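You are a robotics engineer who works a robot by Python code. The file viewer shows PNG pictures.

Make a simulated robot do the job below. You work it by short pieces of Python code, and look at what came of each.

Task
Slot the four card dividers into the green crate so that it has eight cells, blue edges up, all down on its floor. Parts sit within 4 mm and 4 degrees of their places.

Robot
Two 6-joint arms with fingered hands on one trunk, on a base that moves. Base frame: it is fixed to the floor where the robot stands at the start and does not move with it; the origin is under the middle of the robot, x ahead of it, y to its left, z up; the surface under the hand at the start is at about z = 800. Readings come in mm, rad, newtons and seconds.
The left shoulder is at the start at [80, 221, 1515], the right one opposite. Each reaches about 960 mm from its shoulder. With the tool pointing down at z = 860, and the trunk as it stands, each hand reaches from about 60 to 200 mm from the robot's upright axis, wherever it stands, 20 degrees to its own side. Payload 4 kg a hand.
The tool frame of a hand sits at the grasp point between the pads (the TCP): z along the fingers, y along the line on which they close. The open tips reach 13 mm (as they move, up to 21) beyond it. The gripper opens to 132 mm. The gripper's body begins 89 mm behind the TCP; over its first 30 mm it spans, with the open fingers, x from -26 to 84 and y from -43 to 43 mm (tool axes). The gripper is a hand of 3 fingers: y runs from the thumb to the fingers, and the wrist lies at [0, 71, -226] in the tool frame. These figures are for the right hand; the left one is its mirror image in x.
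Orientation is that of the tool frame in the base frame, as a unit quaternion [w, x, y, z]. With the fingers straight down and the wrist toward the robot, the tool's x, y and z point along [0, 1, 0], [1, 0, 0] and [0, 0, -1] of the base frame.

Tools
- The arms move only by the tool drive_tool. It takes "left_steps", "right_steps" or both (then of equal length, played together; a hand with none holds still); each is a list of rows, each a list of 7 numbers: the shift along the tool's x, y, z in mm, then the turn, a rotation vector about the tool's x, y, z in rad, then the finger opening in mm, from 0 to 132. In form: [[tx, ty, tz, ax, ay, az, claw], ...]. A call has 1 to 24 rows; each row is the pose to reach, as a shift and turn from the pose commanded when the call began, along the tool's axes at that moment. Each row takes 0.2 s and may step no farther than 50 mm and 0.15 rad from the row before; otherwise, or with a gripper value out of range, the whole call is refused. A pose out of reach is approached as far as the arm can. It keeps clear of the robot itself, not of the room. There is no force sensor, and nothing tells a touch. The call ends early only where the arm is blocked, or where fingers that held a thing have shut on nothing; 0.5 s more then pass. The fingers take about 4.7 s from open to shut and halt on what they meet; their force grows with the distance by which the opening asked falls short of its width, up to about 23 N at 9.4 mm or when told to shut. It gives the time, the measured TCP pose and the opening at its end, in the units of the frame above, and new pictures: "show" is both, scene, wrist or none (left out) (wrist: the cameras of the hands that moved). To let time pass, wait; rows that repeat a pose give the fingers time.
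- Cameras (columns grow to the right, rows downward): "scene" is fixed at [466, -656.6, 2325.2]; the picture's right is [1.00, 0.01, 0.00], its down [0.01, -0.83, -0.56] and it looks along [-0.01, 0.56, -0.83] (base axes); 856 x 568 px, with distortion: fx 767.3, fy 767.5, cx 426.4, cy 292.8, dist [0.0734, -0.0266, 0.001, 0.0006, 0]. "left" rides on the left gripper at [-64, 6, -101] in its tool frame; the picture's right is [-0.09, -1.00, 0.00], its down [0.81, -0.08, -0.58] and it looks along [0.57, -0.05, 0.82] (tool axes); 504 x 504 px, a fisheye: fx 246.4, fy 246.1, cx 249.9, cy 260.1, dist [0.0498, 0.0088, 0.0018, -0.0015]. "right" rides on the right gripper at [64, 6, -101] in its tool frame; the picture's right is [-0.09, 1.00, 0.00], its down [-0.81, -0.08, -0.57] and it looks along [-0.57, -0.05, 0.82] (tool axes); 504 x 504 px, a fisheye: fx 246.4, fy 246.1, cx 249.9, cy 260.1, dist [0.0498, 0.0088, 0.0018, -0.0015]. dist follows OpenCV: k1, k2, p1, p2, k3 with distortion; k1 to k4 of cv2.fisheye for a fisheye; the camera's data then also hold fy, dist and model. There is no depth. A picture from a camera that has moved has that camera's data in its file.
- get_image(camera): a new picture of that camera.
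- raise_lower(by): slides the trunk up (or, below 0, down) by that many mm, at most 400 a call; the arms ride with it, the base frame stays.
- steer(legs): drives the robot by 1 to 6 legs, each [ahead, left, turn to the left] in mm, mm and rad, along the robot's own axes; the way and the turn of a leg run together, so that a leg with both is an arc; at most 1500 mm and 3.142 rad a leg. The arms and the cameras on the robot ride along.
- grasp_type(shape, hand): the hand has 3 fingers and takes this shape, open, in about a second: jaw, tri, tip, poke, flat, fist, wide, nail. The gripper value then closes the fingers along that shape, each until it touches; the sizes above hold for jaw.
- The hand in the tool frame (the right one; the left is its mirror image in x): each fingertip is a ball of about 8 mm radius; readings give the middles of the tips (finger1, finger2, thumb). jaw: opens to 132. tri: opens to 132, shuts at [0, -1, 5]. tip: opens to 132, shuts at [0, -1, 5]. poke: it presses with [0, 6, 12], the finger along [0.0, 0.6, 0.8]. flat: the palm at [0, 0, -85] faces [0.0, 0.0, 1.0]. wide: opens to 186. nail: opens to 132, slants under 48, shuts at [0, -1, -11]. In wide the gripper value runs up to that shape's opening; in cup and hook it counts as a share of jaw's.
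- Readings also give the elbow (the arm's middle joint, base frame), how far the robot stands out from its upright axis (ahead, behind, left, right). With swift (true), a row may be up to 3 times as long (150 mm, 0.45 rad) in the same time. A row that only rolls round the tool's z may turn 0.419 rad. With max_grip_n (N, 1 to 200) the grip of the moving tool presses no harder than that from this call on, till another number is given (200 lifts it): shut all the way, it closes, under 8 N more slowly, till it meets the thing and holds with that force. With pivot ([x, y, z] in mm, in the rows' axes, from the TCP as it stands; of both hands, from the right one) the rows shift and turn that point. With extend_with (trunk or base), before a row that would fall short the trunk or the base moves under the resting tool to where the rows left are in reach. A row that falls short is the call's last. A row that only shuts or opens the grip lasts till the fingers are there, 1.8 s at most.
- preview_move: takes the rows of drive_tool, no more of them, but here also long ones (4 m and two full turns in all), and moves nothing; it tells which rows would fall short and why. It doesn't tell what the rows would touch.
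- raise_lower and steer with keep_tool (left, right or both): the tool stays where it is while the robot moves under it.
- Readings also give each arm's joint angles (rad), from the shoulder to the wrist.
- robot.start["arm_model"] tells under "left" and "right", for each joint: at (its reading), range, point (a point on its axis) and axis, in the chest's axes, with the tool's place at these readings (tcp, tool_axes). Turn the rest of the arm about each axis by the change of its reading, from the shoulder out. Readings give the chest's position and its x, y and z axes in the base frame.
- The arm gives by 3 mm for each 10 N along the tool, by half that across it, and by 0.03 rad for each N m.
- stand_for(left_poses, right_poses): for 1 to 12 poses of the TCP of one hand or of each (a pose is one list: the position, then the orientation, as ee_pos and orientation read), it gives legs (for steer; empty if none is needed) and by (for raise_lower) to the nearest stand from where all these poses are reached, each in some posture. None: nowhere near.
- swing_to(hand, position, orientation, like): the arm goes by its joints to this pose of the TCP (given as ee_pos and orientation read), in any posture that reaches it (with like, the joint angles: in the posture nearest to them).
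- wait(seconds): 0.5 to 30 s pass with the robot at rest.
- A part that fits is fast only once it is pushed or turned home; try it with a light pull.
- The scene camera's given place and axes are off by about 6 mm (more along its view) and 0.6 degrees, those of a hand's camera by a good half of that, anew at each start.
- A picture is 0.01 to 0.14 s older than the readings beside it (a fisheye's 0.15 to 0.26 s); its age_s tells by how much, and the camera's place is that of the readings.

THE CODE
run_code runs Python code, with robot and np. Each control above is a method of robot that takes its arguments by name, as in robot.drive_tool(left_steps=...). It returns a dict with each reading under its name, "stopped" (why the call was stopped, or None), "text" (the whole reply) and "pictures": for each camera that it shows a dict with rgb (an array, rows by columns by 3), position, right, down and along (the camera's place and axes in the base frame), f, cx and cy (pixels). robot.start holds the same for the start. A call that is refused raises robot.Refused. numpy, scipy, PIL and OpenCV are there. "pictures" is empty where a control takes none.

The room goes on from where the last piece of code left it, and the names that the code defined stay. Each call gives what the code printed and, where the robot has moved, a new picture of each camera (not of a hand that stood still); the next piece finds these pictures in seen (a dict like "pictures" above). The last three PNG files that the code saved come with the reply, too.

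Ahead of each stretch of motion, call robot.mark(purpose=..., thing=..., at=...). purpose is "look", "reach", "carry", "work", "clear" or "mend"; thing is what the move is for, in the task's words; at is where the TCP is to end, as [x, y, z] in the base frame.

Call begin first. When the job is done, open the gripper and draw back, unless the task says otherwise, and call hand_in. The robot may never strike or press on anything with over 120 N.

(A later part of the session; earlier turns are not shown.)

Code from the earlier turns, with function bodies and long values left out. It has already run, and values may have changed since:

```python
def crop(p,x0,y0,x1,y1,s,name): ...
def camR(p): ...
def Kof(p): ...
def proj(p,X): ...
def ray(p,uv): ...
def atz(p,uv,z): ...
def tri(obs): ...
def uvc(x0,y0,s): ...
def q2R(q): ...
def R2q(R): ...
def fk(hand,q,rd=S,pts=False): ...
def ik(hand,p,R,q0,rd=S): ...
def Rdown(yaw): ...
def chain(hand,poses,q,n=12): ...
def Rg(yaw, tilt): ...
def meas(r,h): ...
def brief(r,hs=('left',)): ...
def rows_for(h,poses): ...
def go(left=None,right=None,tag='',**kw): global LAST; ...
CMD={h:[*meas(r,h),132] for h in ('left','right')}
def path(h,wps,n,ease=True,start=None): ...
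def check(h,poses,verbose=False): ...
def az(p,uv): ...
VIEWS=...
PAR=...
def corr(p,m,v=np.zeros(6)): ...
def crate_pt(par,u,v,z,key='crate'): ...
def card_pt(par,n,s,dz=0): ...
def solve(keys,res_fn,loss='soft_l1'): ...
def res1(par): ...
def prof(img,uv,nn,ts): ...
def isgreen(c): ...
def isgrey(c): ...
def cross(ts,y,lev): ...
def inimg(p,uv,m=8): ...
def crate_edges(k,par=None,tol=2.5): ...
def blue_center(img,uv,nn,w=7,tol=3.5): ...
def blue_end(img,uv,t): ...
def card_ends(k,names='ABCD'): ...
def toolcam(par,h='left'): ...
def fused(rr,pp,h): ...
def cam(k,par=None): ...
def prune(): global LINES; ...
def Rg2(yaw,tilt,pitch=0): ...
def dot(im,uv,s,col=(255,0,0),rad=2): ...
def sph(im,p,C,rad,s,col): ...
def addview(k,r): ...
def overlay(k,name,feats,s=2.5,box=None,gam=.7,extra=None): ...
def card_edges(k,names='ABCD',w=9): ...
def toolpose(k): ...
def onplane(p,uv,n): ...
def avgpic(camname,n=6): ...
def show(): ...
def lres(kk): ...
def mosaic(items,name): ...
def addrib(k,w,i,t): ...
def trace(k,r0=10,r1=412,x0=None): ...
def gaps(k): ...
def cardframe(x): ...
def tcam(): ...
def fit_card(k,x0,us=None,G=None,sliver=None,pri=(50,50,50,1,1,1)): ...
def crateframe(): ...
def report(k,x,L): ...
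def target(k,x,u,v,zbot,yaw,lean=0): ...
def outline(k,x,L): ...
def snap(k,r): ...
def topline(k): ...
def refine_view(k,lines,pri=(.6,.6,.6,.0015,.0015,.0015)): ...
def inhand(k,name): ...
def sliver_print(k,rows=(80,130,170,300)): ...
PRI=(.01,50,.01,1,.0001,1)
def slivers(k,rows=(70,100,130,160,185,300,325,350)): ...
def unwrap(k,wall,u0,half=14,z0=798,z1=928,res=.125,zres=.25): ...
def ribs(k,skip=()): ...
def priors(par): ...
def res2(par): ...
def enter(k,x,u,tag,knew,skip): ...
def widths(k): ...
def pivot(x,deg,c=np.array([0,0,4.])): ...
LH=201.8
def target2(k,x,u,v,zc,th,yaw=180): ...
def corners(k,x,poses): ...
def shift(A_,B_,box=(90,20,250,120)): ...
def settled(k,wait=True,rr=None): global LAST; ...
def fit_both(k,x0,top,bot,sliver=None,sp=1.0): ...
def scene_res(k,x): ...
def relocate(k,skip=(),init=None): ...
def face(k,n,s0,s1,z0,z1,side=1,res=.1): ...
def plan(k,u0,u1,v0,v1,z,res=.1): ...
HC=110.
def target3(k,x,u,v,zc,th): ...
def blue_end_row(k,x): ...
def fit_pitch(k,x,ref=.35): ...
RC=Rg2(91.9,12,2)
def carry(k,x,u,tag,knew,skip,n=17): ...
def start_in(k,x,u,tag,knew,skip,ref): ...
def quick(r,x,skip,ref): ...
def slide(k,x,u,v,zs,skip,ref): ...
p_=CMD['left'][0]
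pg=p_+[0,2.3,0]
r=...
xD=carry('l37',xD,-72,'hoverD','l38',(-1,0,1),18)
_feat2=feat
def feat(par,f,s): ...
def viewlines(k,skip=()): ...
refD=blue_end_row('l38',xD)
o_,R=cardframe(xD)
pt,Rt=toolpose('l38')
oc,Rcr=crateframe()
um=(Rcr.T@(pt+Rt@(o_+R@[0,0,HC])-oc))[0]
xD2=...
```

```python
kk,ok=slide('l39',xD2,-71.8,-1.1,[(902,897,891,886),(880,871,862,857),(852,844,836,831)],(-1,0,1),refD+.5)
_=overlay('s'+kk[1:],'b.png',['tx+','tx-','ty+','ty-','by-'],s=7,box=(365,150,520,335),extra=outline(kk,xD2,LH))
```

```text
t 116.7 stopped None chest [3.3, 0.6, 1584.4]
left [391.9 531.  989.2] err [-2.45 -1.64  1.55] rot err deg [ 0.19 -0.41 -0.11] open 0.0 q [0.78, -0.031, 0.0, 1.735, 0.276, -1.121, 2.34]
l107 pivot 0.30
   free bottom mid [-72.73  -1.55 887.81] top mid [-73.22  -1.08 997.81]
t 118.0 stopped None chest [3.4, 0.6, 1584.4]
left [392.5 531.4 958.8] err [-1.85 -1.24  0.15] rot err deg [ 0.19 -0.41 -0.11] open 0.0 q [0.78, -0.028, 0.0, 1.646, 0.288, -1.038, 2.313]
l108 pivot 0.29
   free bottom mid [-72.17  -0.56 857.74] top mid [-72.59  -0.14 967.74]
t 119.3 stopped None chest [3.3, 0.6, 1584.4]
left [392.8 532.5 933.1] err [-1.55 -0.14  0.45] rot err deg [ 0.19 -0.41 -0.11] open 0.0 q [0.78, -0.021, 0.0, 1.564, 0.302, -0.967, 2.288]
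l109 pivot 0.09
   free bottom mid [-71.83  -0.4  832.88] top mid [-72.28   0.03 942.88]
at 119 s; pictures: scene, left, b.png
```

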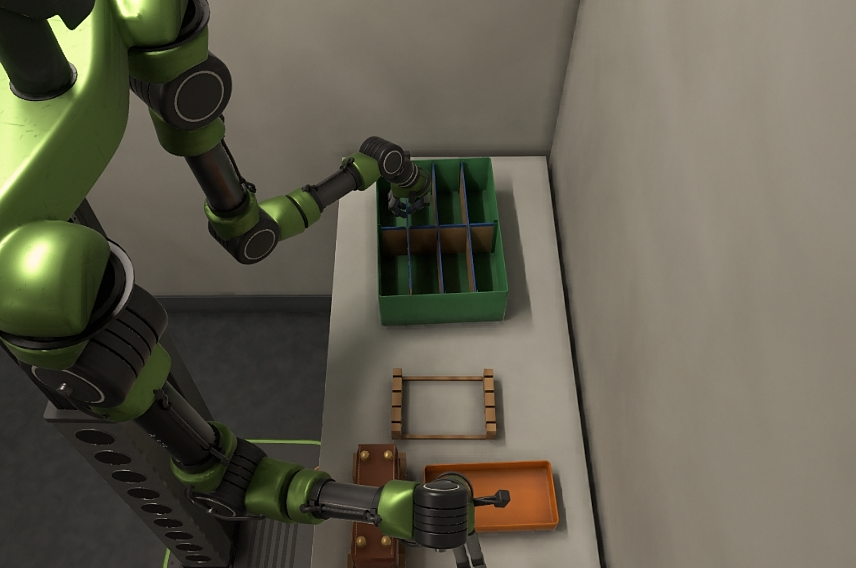

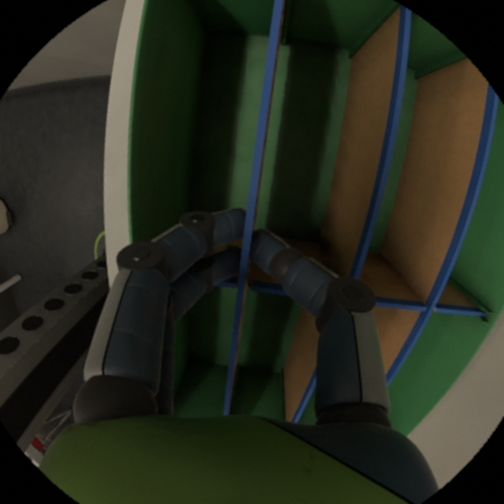

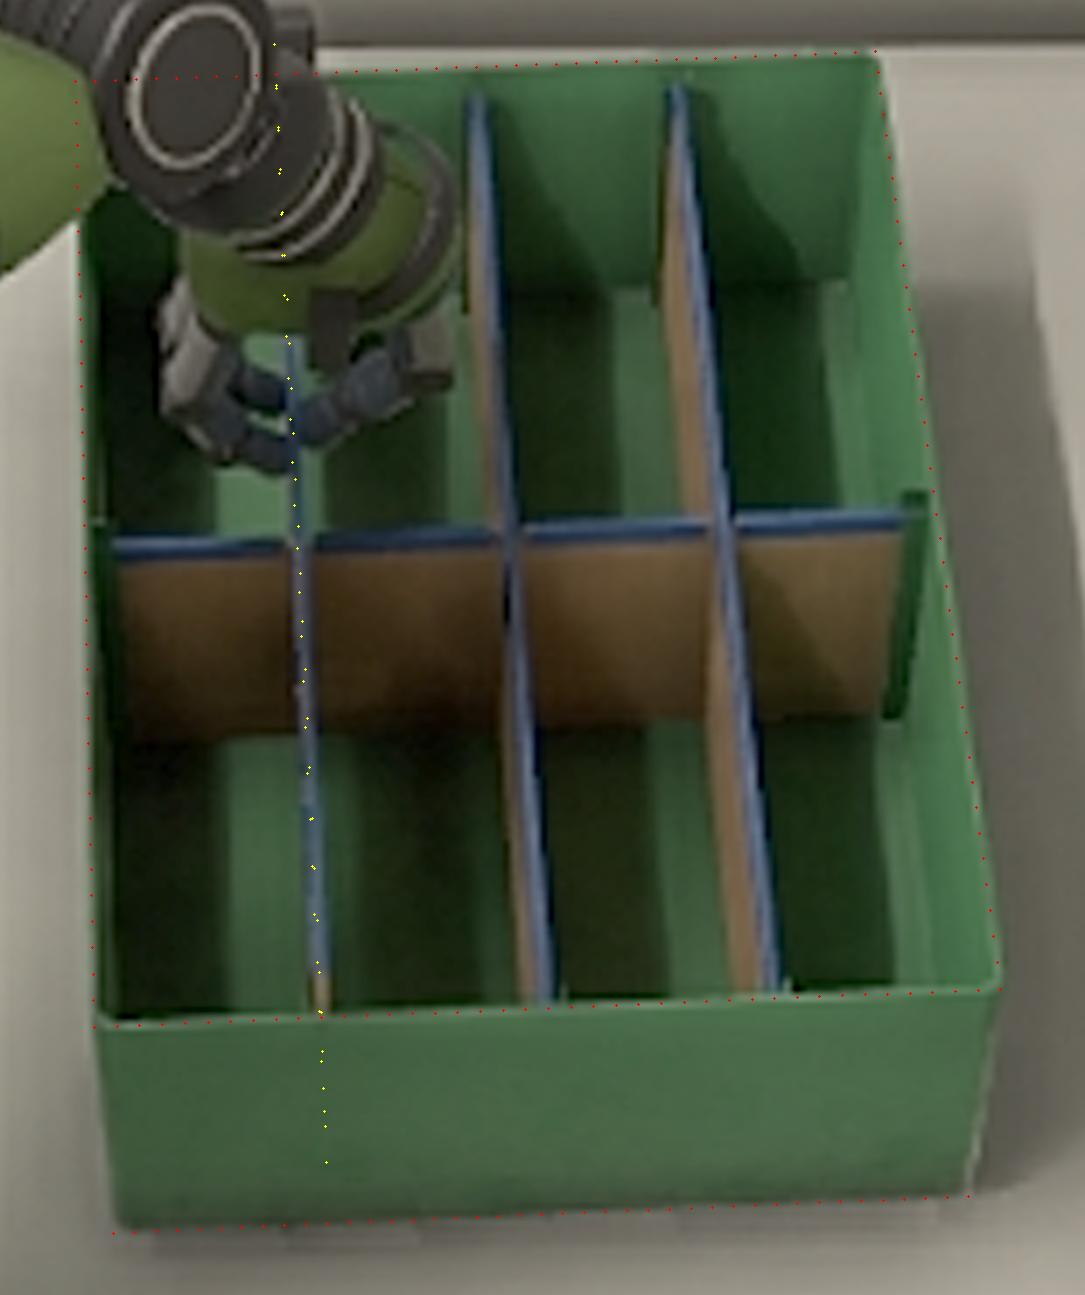

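```python
r=go(left=[target3('l39',xD2,-71.8,-1.3,z,0) for z in(826,818,811,806,802.3)],tag='floorD')
if r['left_ee_pos'][2]-CMD['left'][0][2]<3.8:
    p_,R_=CMD['left'][:2]
    robot.mark(purpose='clear',thing='third long card divider',at=[290,520,1070])
    r=go(left=[(p_,R_,15)],tag='relD')
    pl=path('left',[(p_+[0,0,45],R_,15),([290,520,1070],R_,80)],13); check('left',pl)
    pv=robot.preview_move(left_steps=rows_for('left',pl))['text']; print(pv)
    if pv.startswith('every row'):
        r=go(left=pl,tag='back'); snap('l40',r); VIEWS['s40'][1]['rgb']=avgpic('scene',5)
        _=overlay('l40','a.png',[])
        _=overlay('s40','b.png',[],s=7,box=(365,150,520,335))
```

```text
t 120.8 stopped None chest [3.4, 0.6, 1584.4]
left [393.  531.3 904.5] err [-1.36 -1.14  0.55] rot err deg [ 0.19 -0.41 -0.11] open 0.0 q [0.78, -0.007, 0.0, 1.464, 0.323, -0.885, 2.253]
t 121.9 stopped None chest [3.3, 0.5, 1584.4]
left [393.1 531.6 906. ] err [-1.26 -0.84  2.05] rot err deg [ 0.19 -0.41 -0.11] open 16.0 q [0.78, -0.009, 0.0, 1.464, 0.323, -0.883, 2.255]
left min [ 0.77 -0.18  0.    1.46  0.28 -1.41  2.22] max [ 0.99  0.01  0.    2.12  0.36 -0.9   2.33] step 21.5 0.000
every row is in reach
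left fingertips at the last pose, as now bent (base frame): [[272.0, 530.0, 1069.0], [274.0, 506.0, 1065.0], [303.0, 521.0, 1065.0]]
t 125.1 stopped None chest [2.8, 0.3, 1584.4]
left [ 287.3  517.4 1070.2] err [-2.7 -2.6  0.2] rot err deg [ 0.2  -0.56 -0.2 ] open 79.2 q [1.0, -0.202, 0.0, 2.143, 0.372, -1.414, 2.208]
at 125 s; pictures: scene, left, a.png, b.png
```

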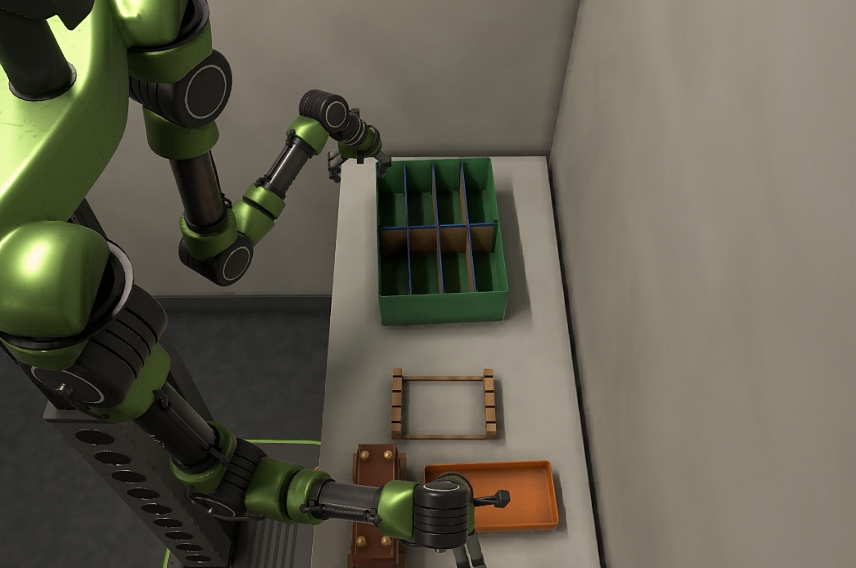

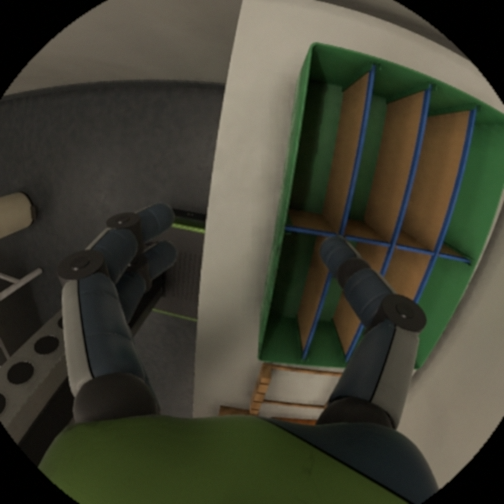

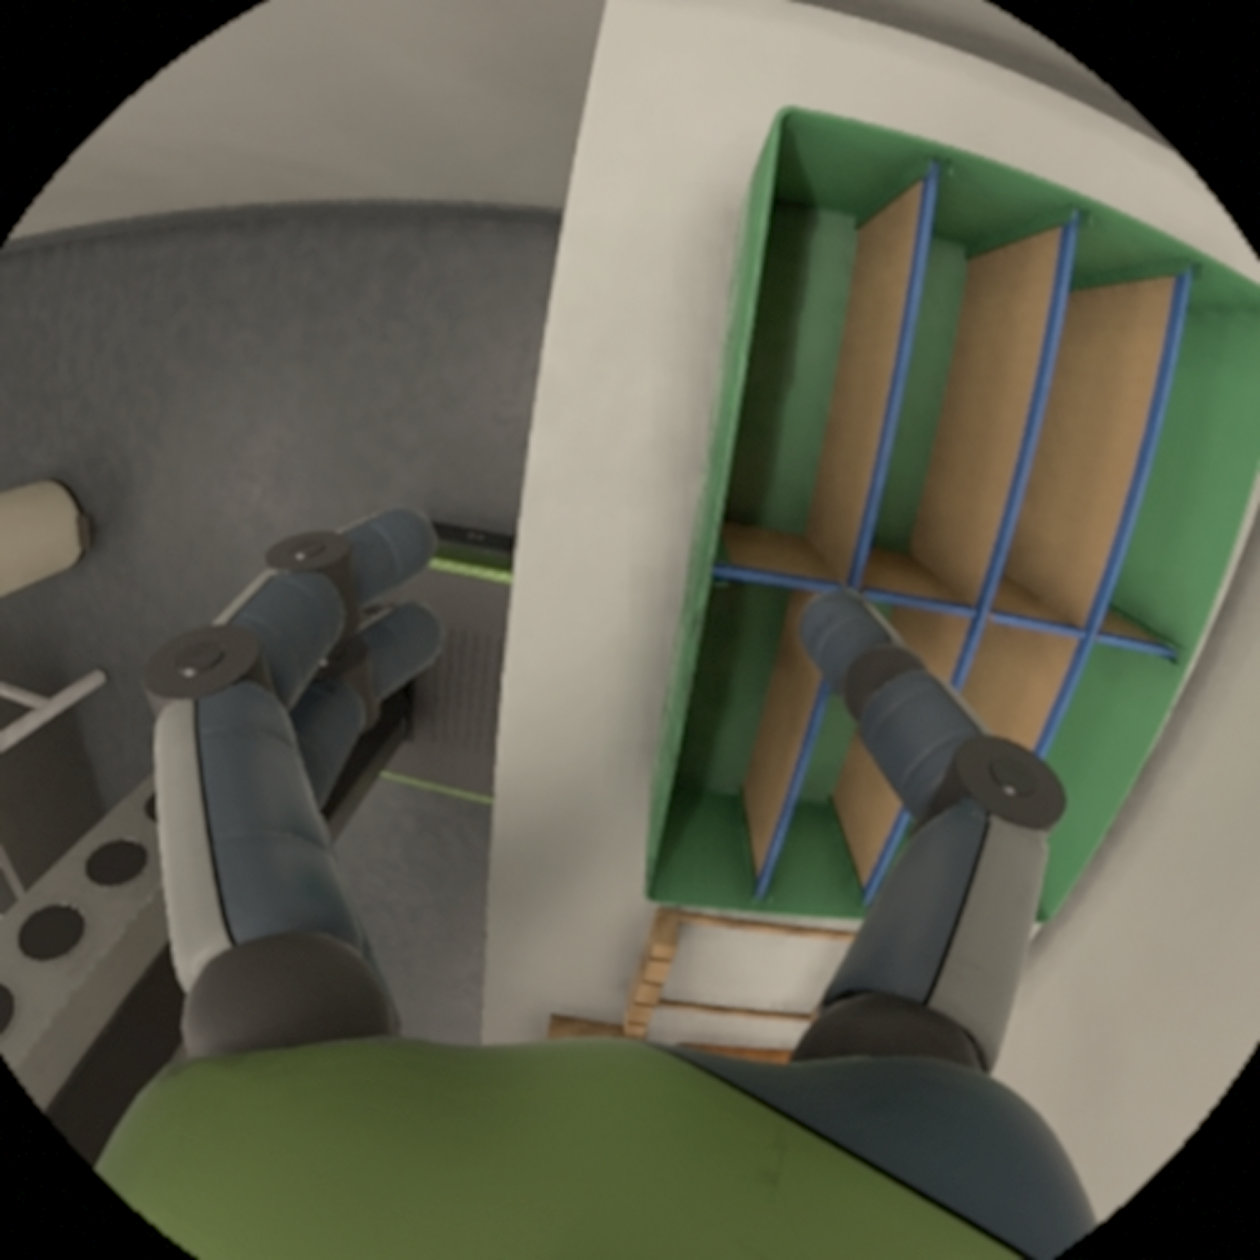

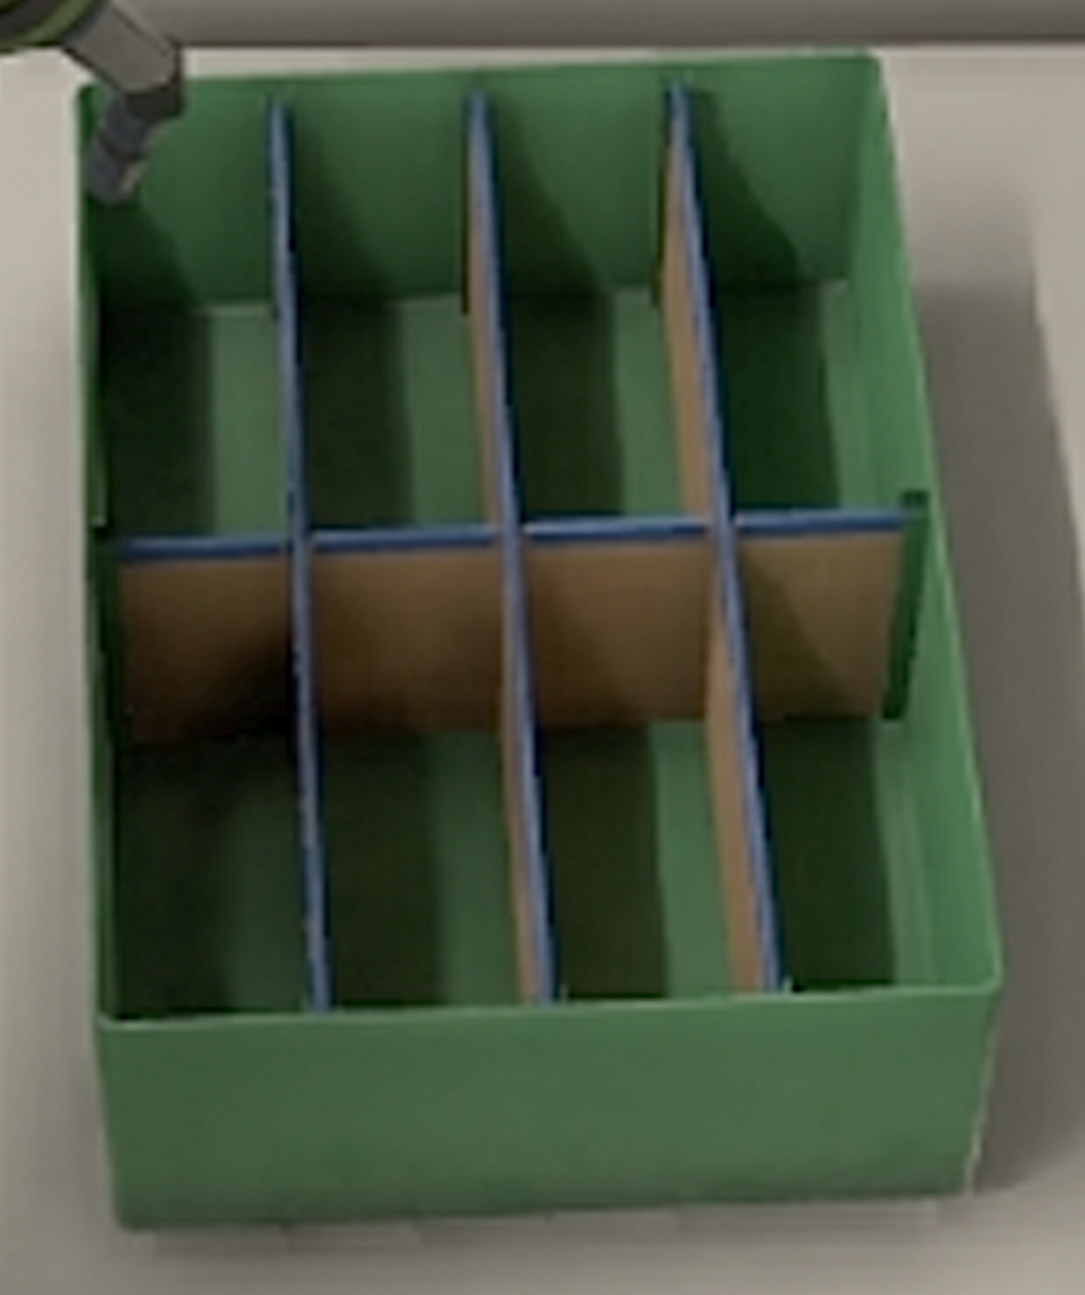

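```python
from PIL import Image
r1=robot.get_image(camera='scene'); r2=robot.get_image(camera='left')
a=r1['pictures']['scene']['rgb']; b=r2['pictures']['left']['rgb']
Image.fromarray(np.asarray(a).astype('uint8')).resize((1712,1136),Image.LANCZOS).save('fin_scene.png')
Image.fromarray(np.asarray(b).astype('uint8')).resize((1260,1260),Image.LANCZOS).save('fin_left.png')
print(r2['text'][:1200])
```

```text
taken
at 125 s; pictures: fin_scene.png, fin_left.png
```

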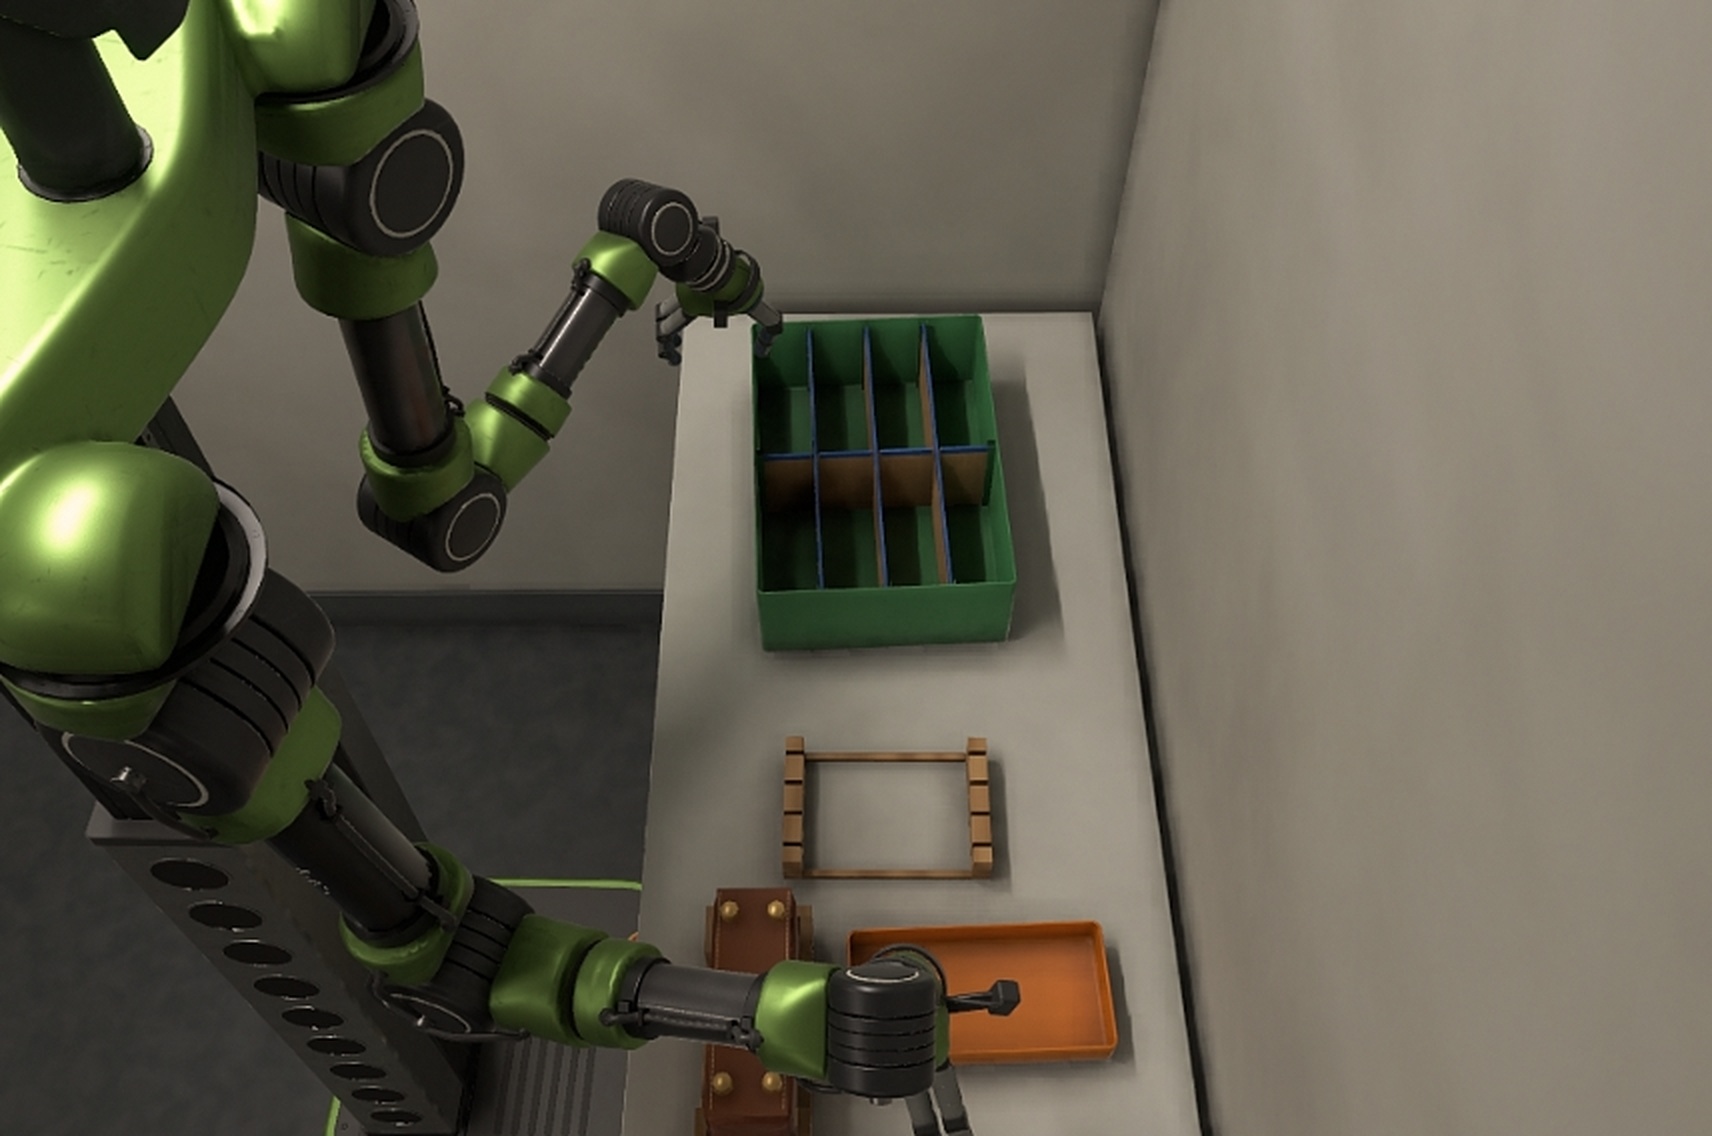

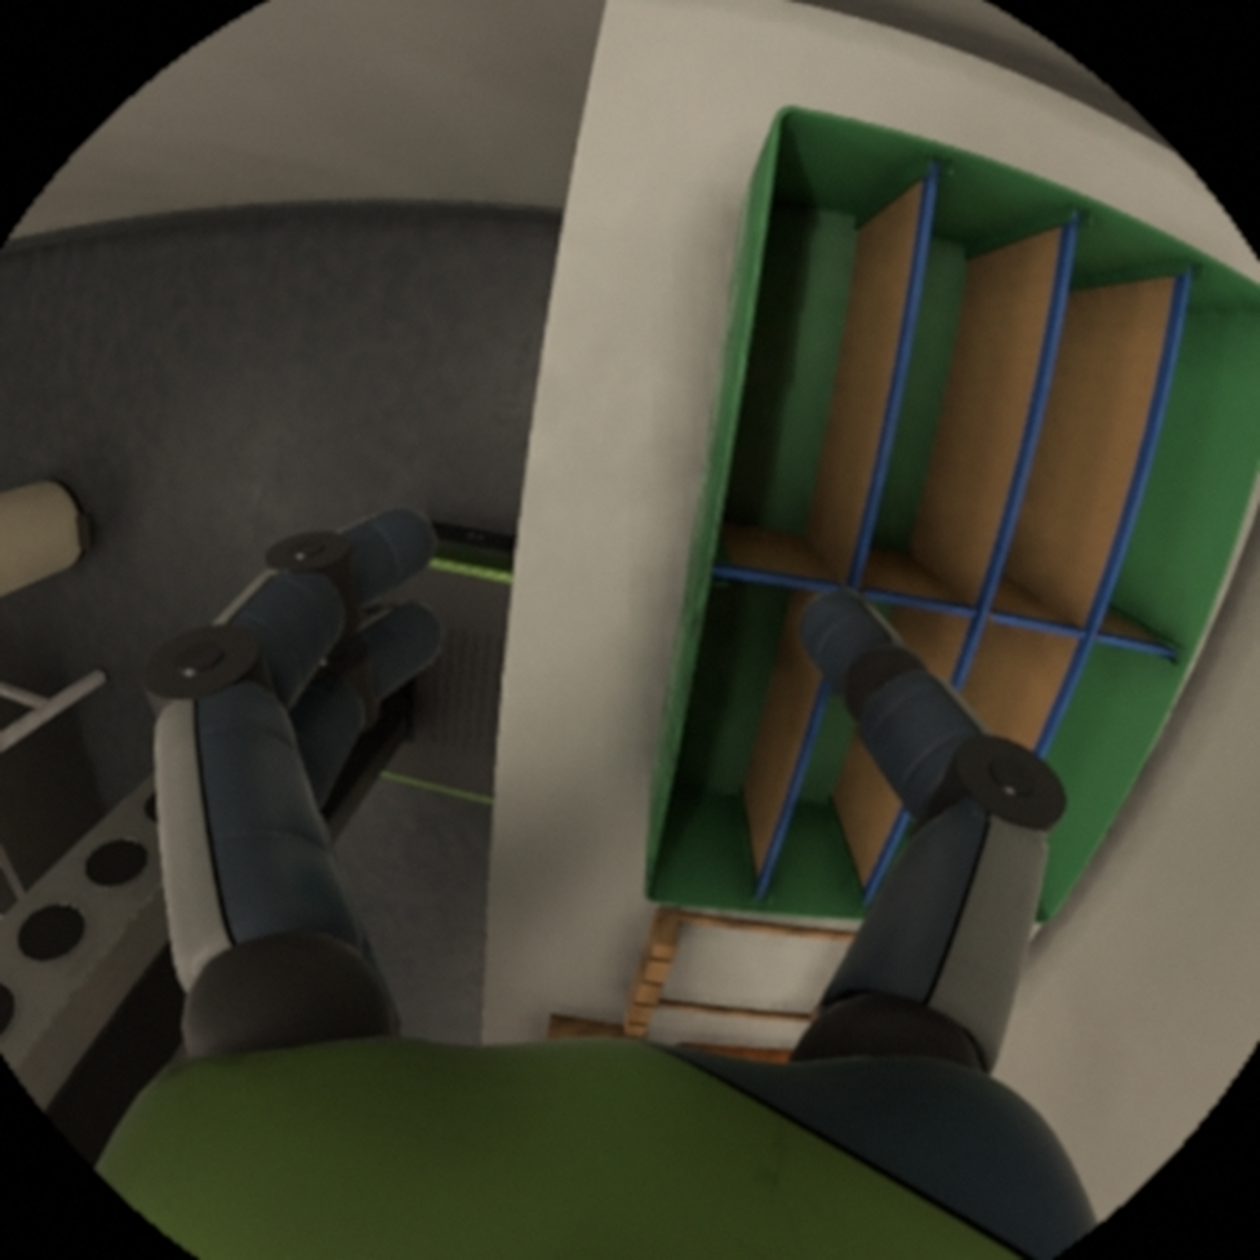

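Request:
hand_in()

```text
Handed in.
```

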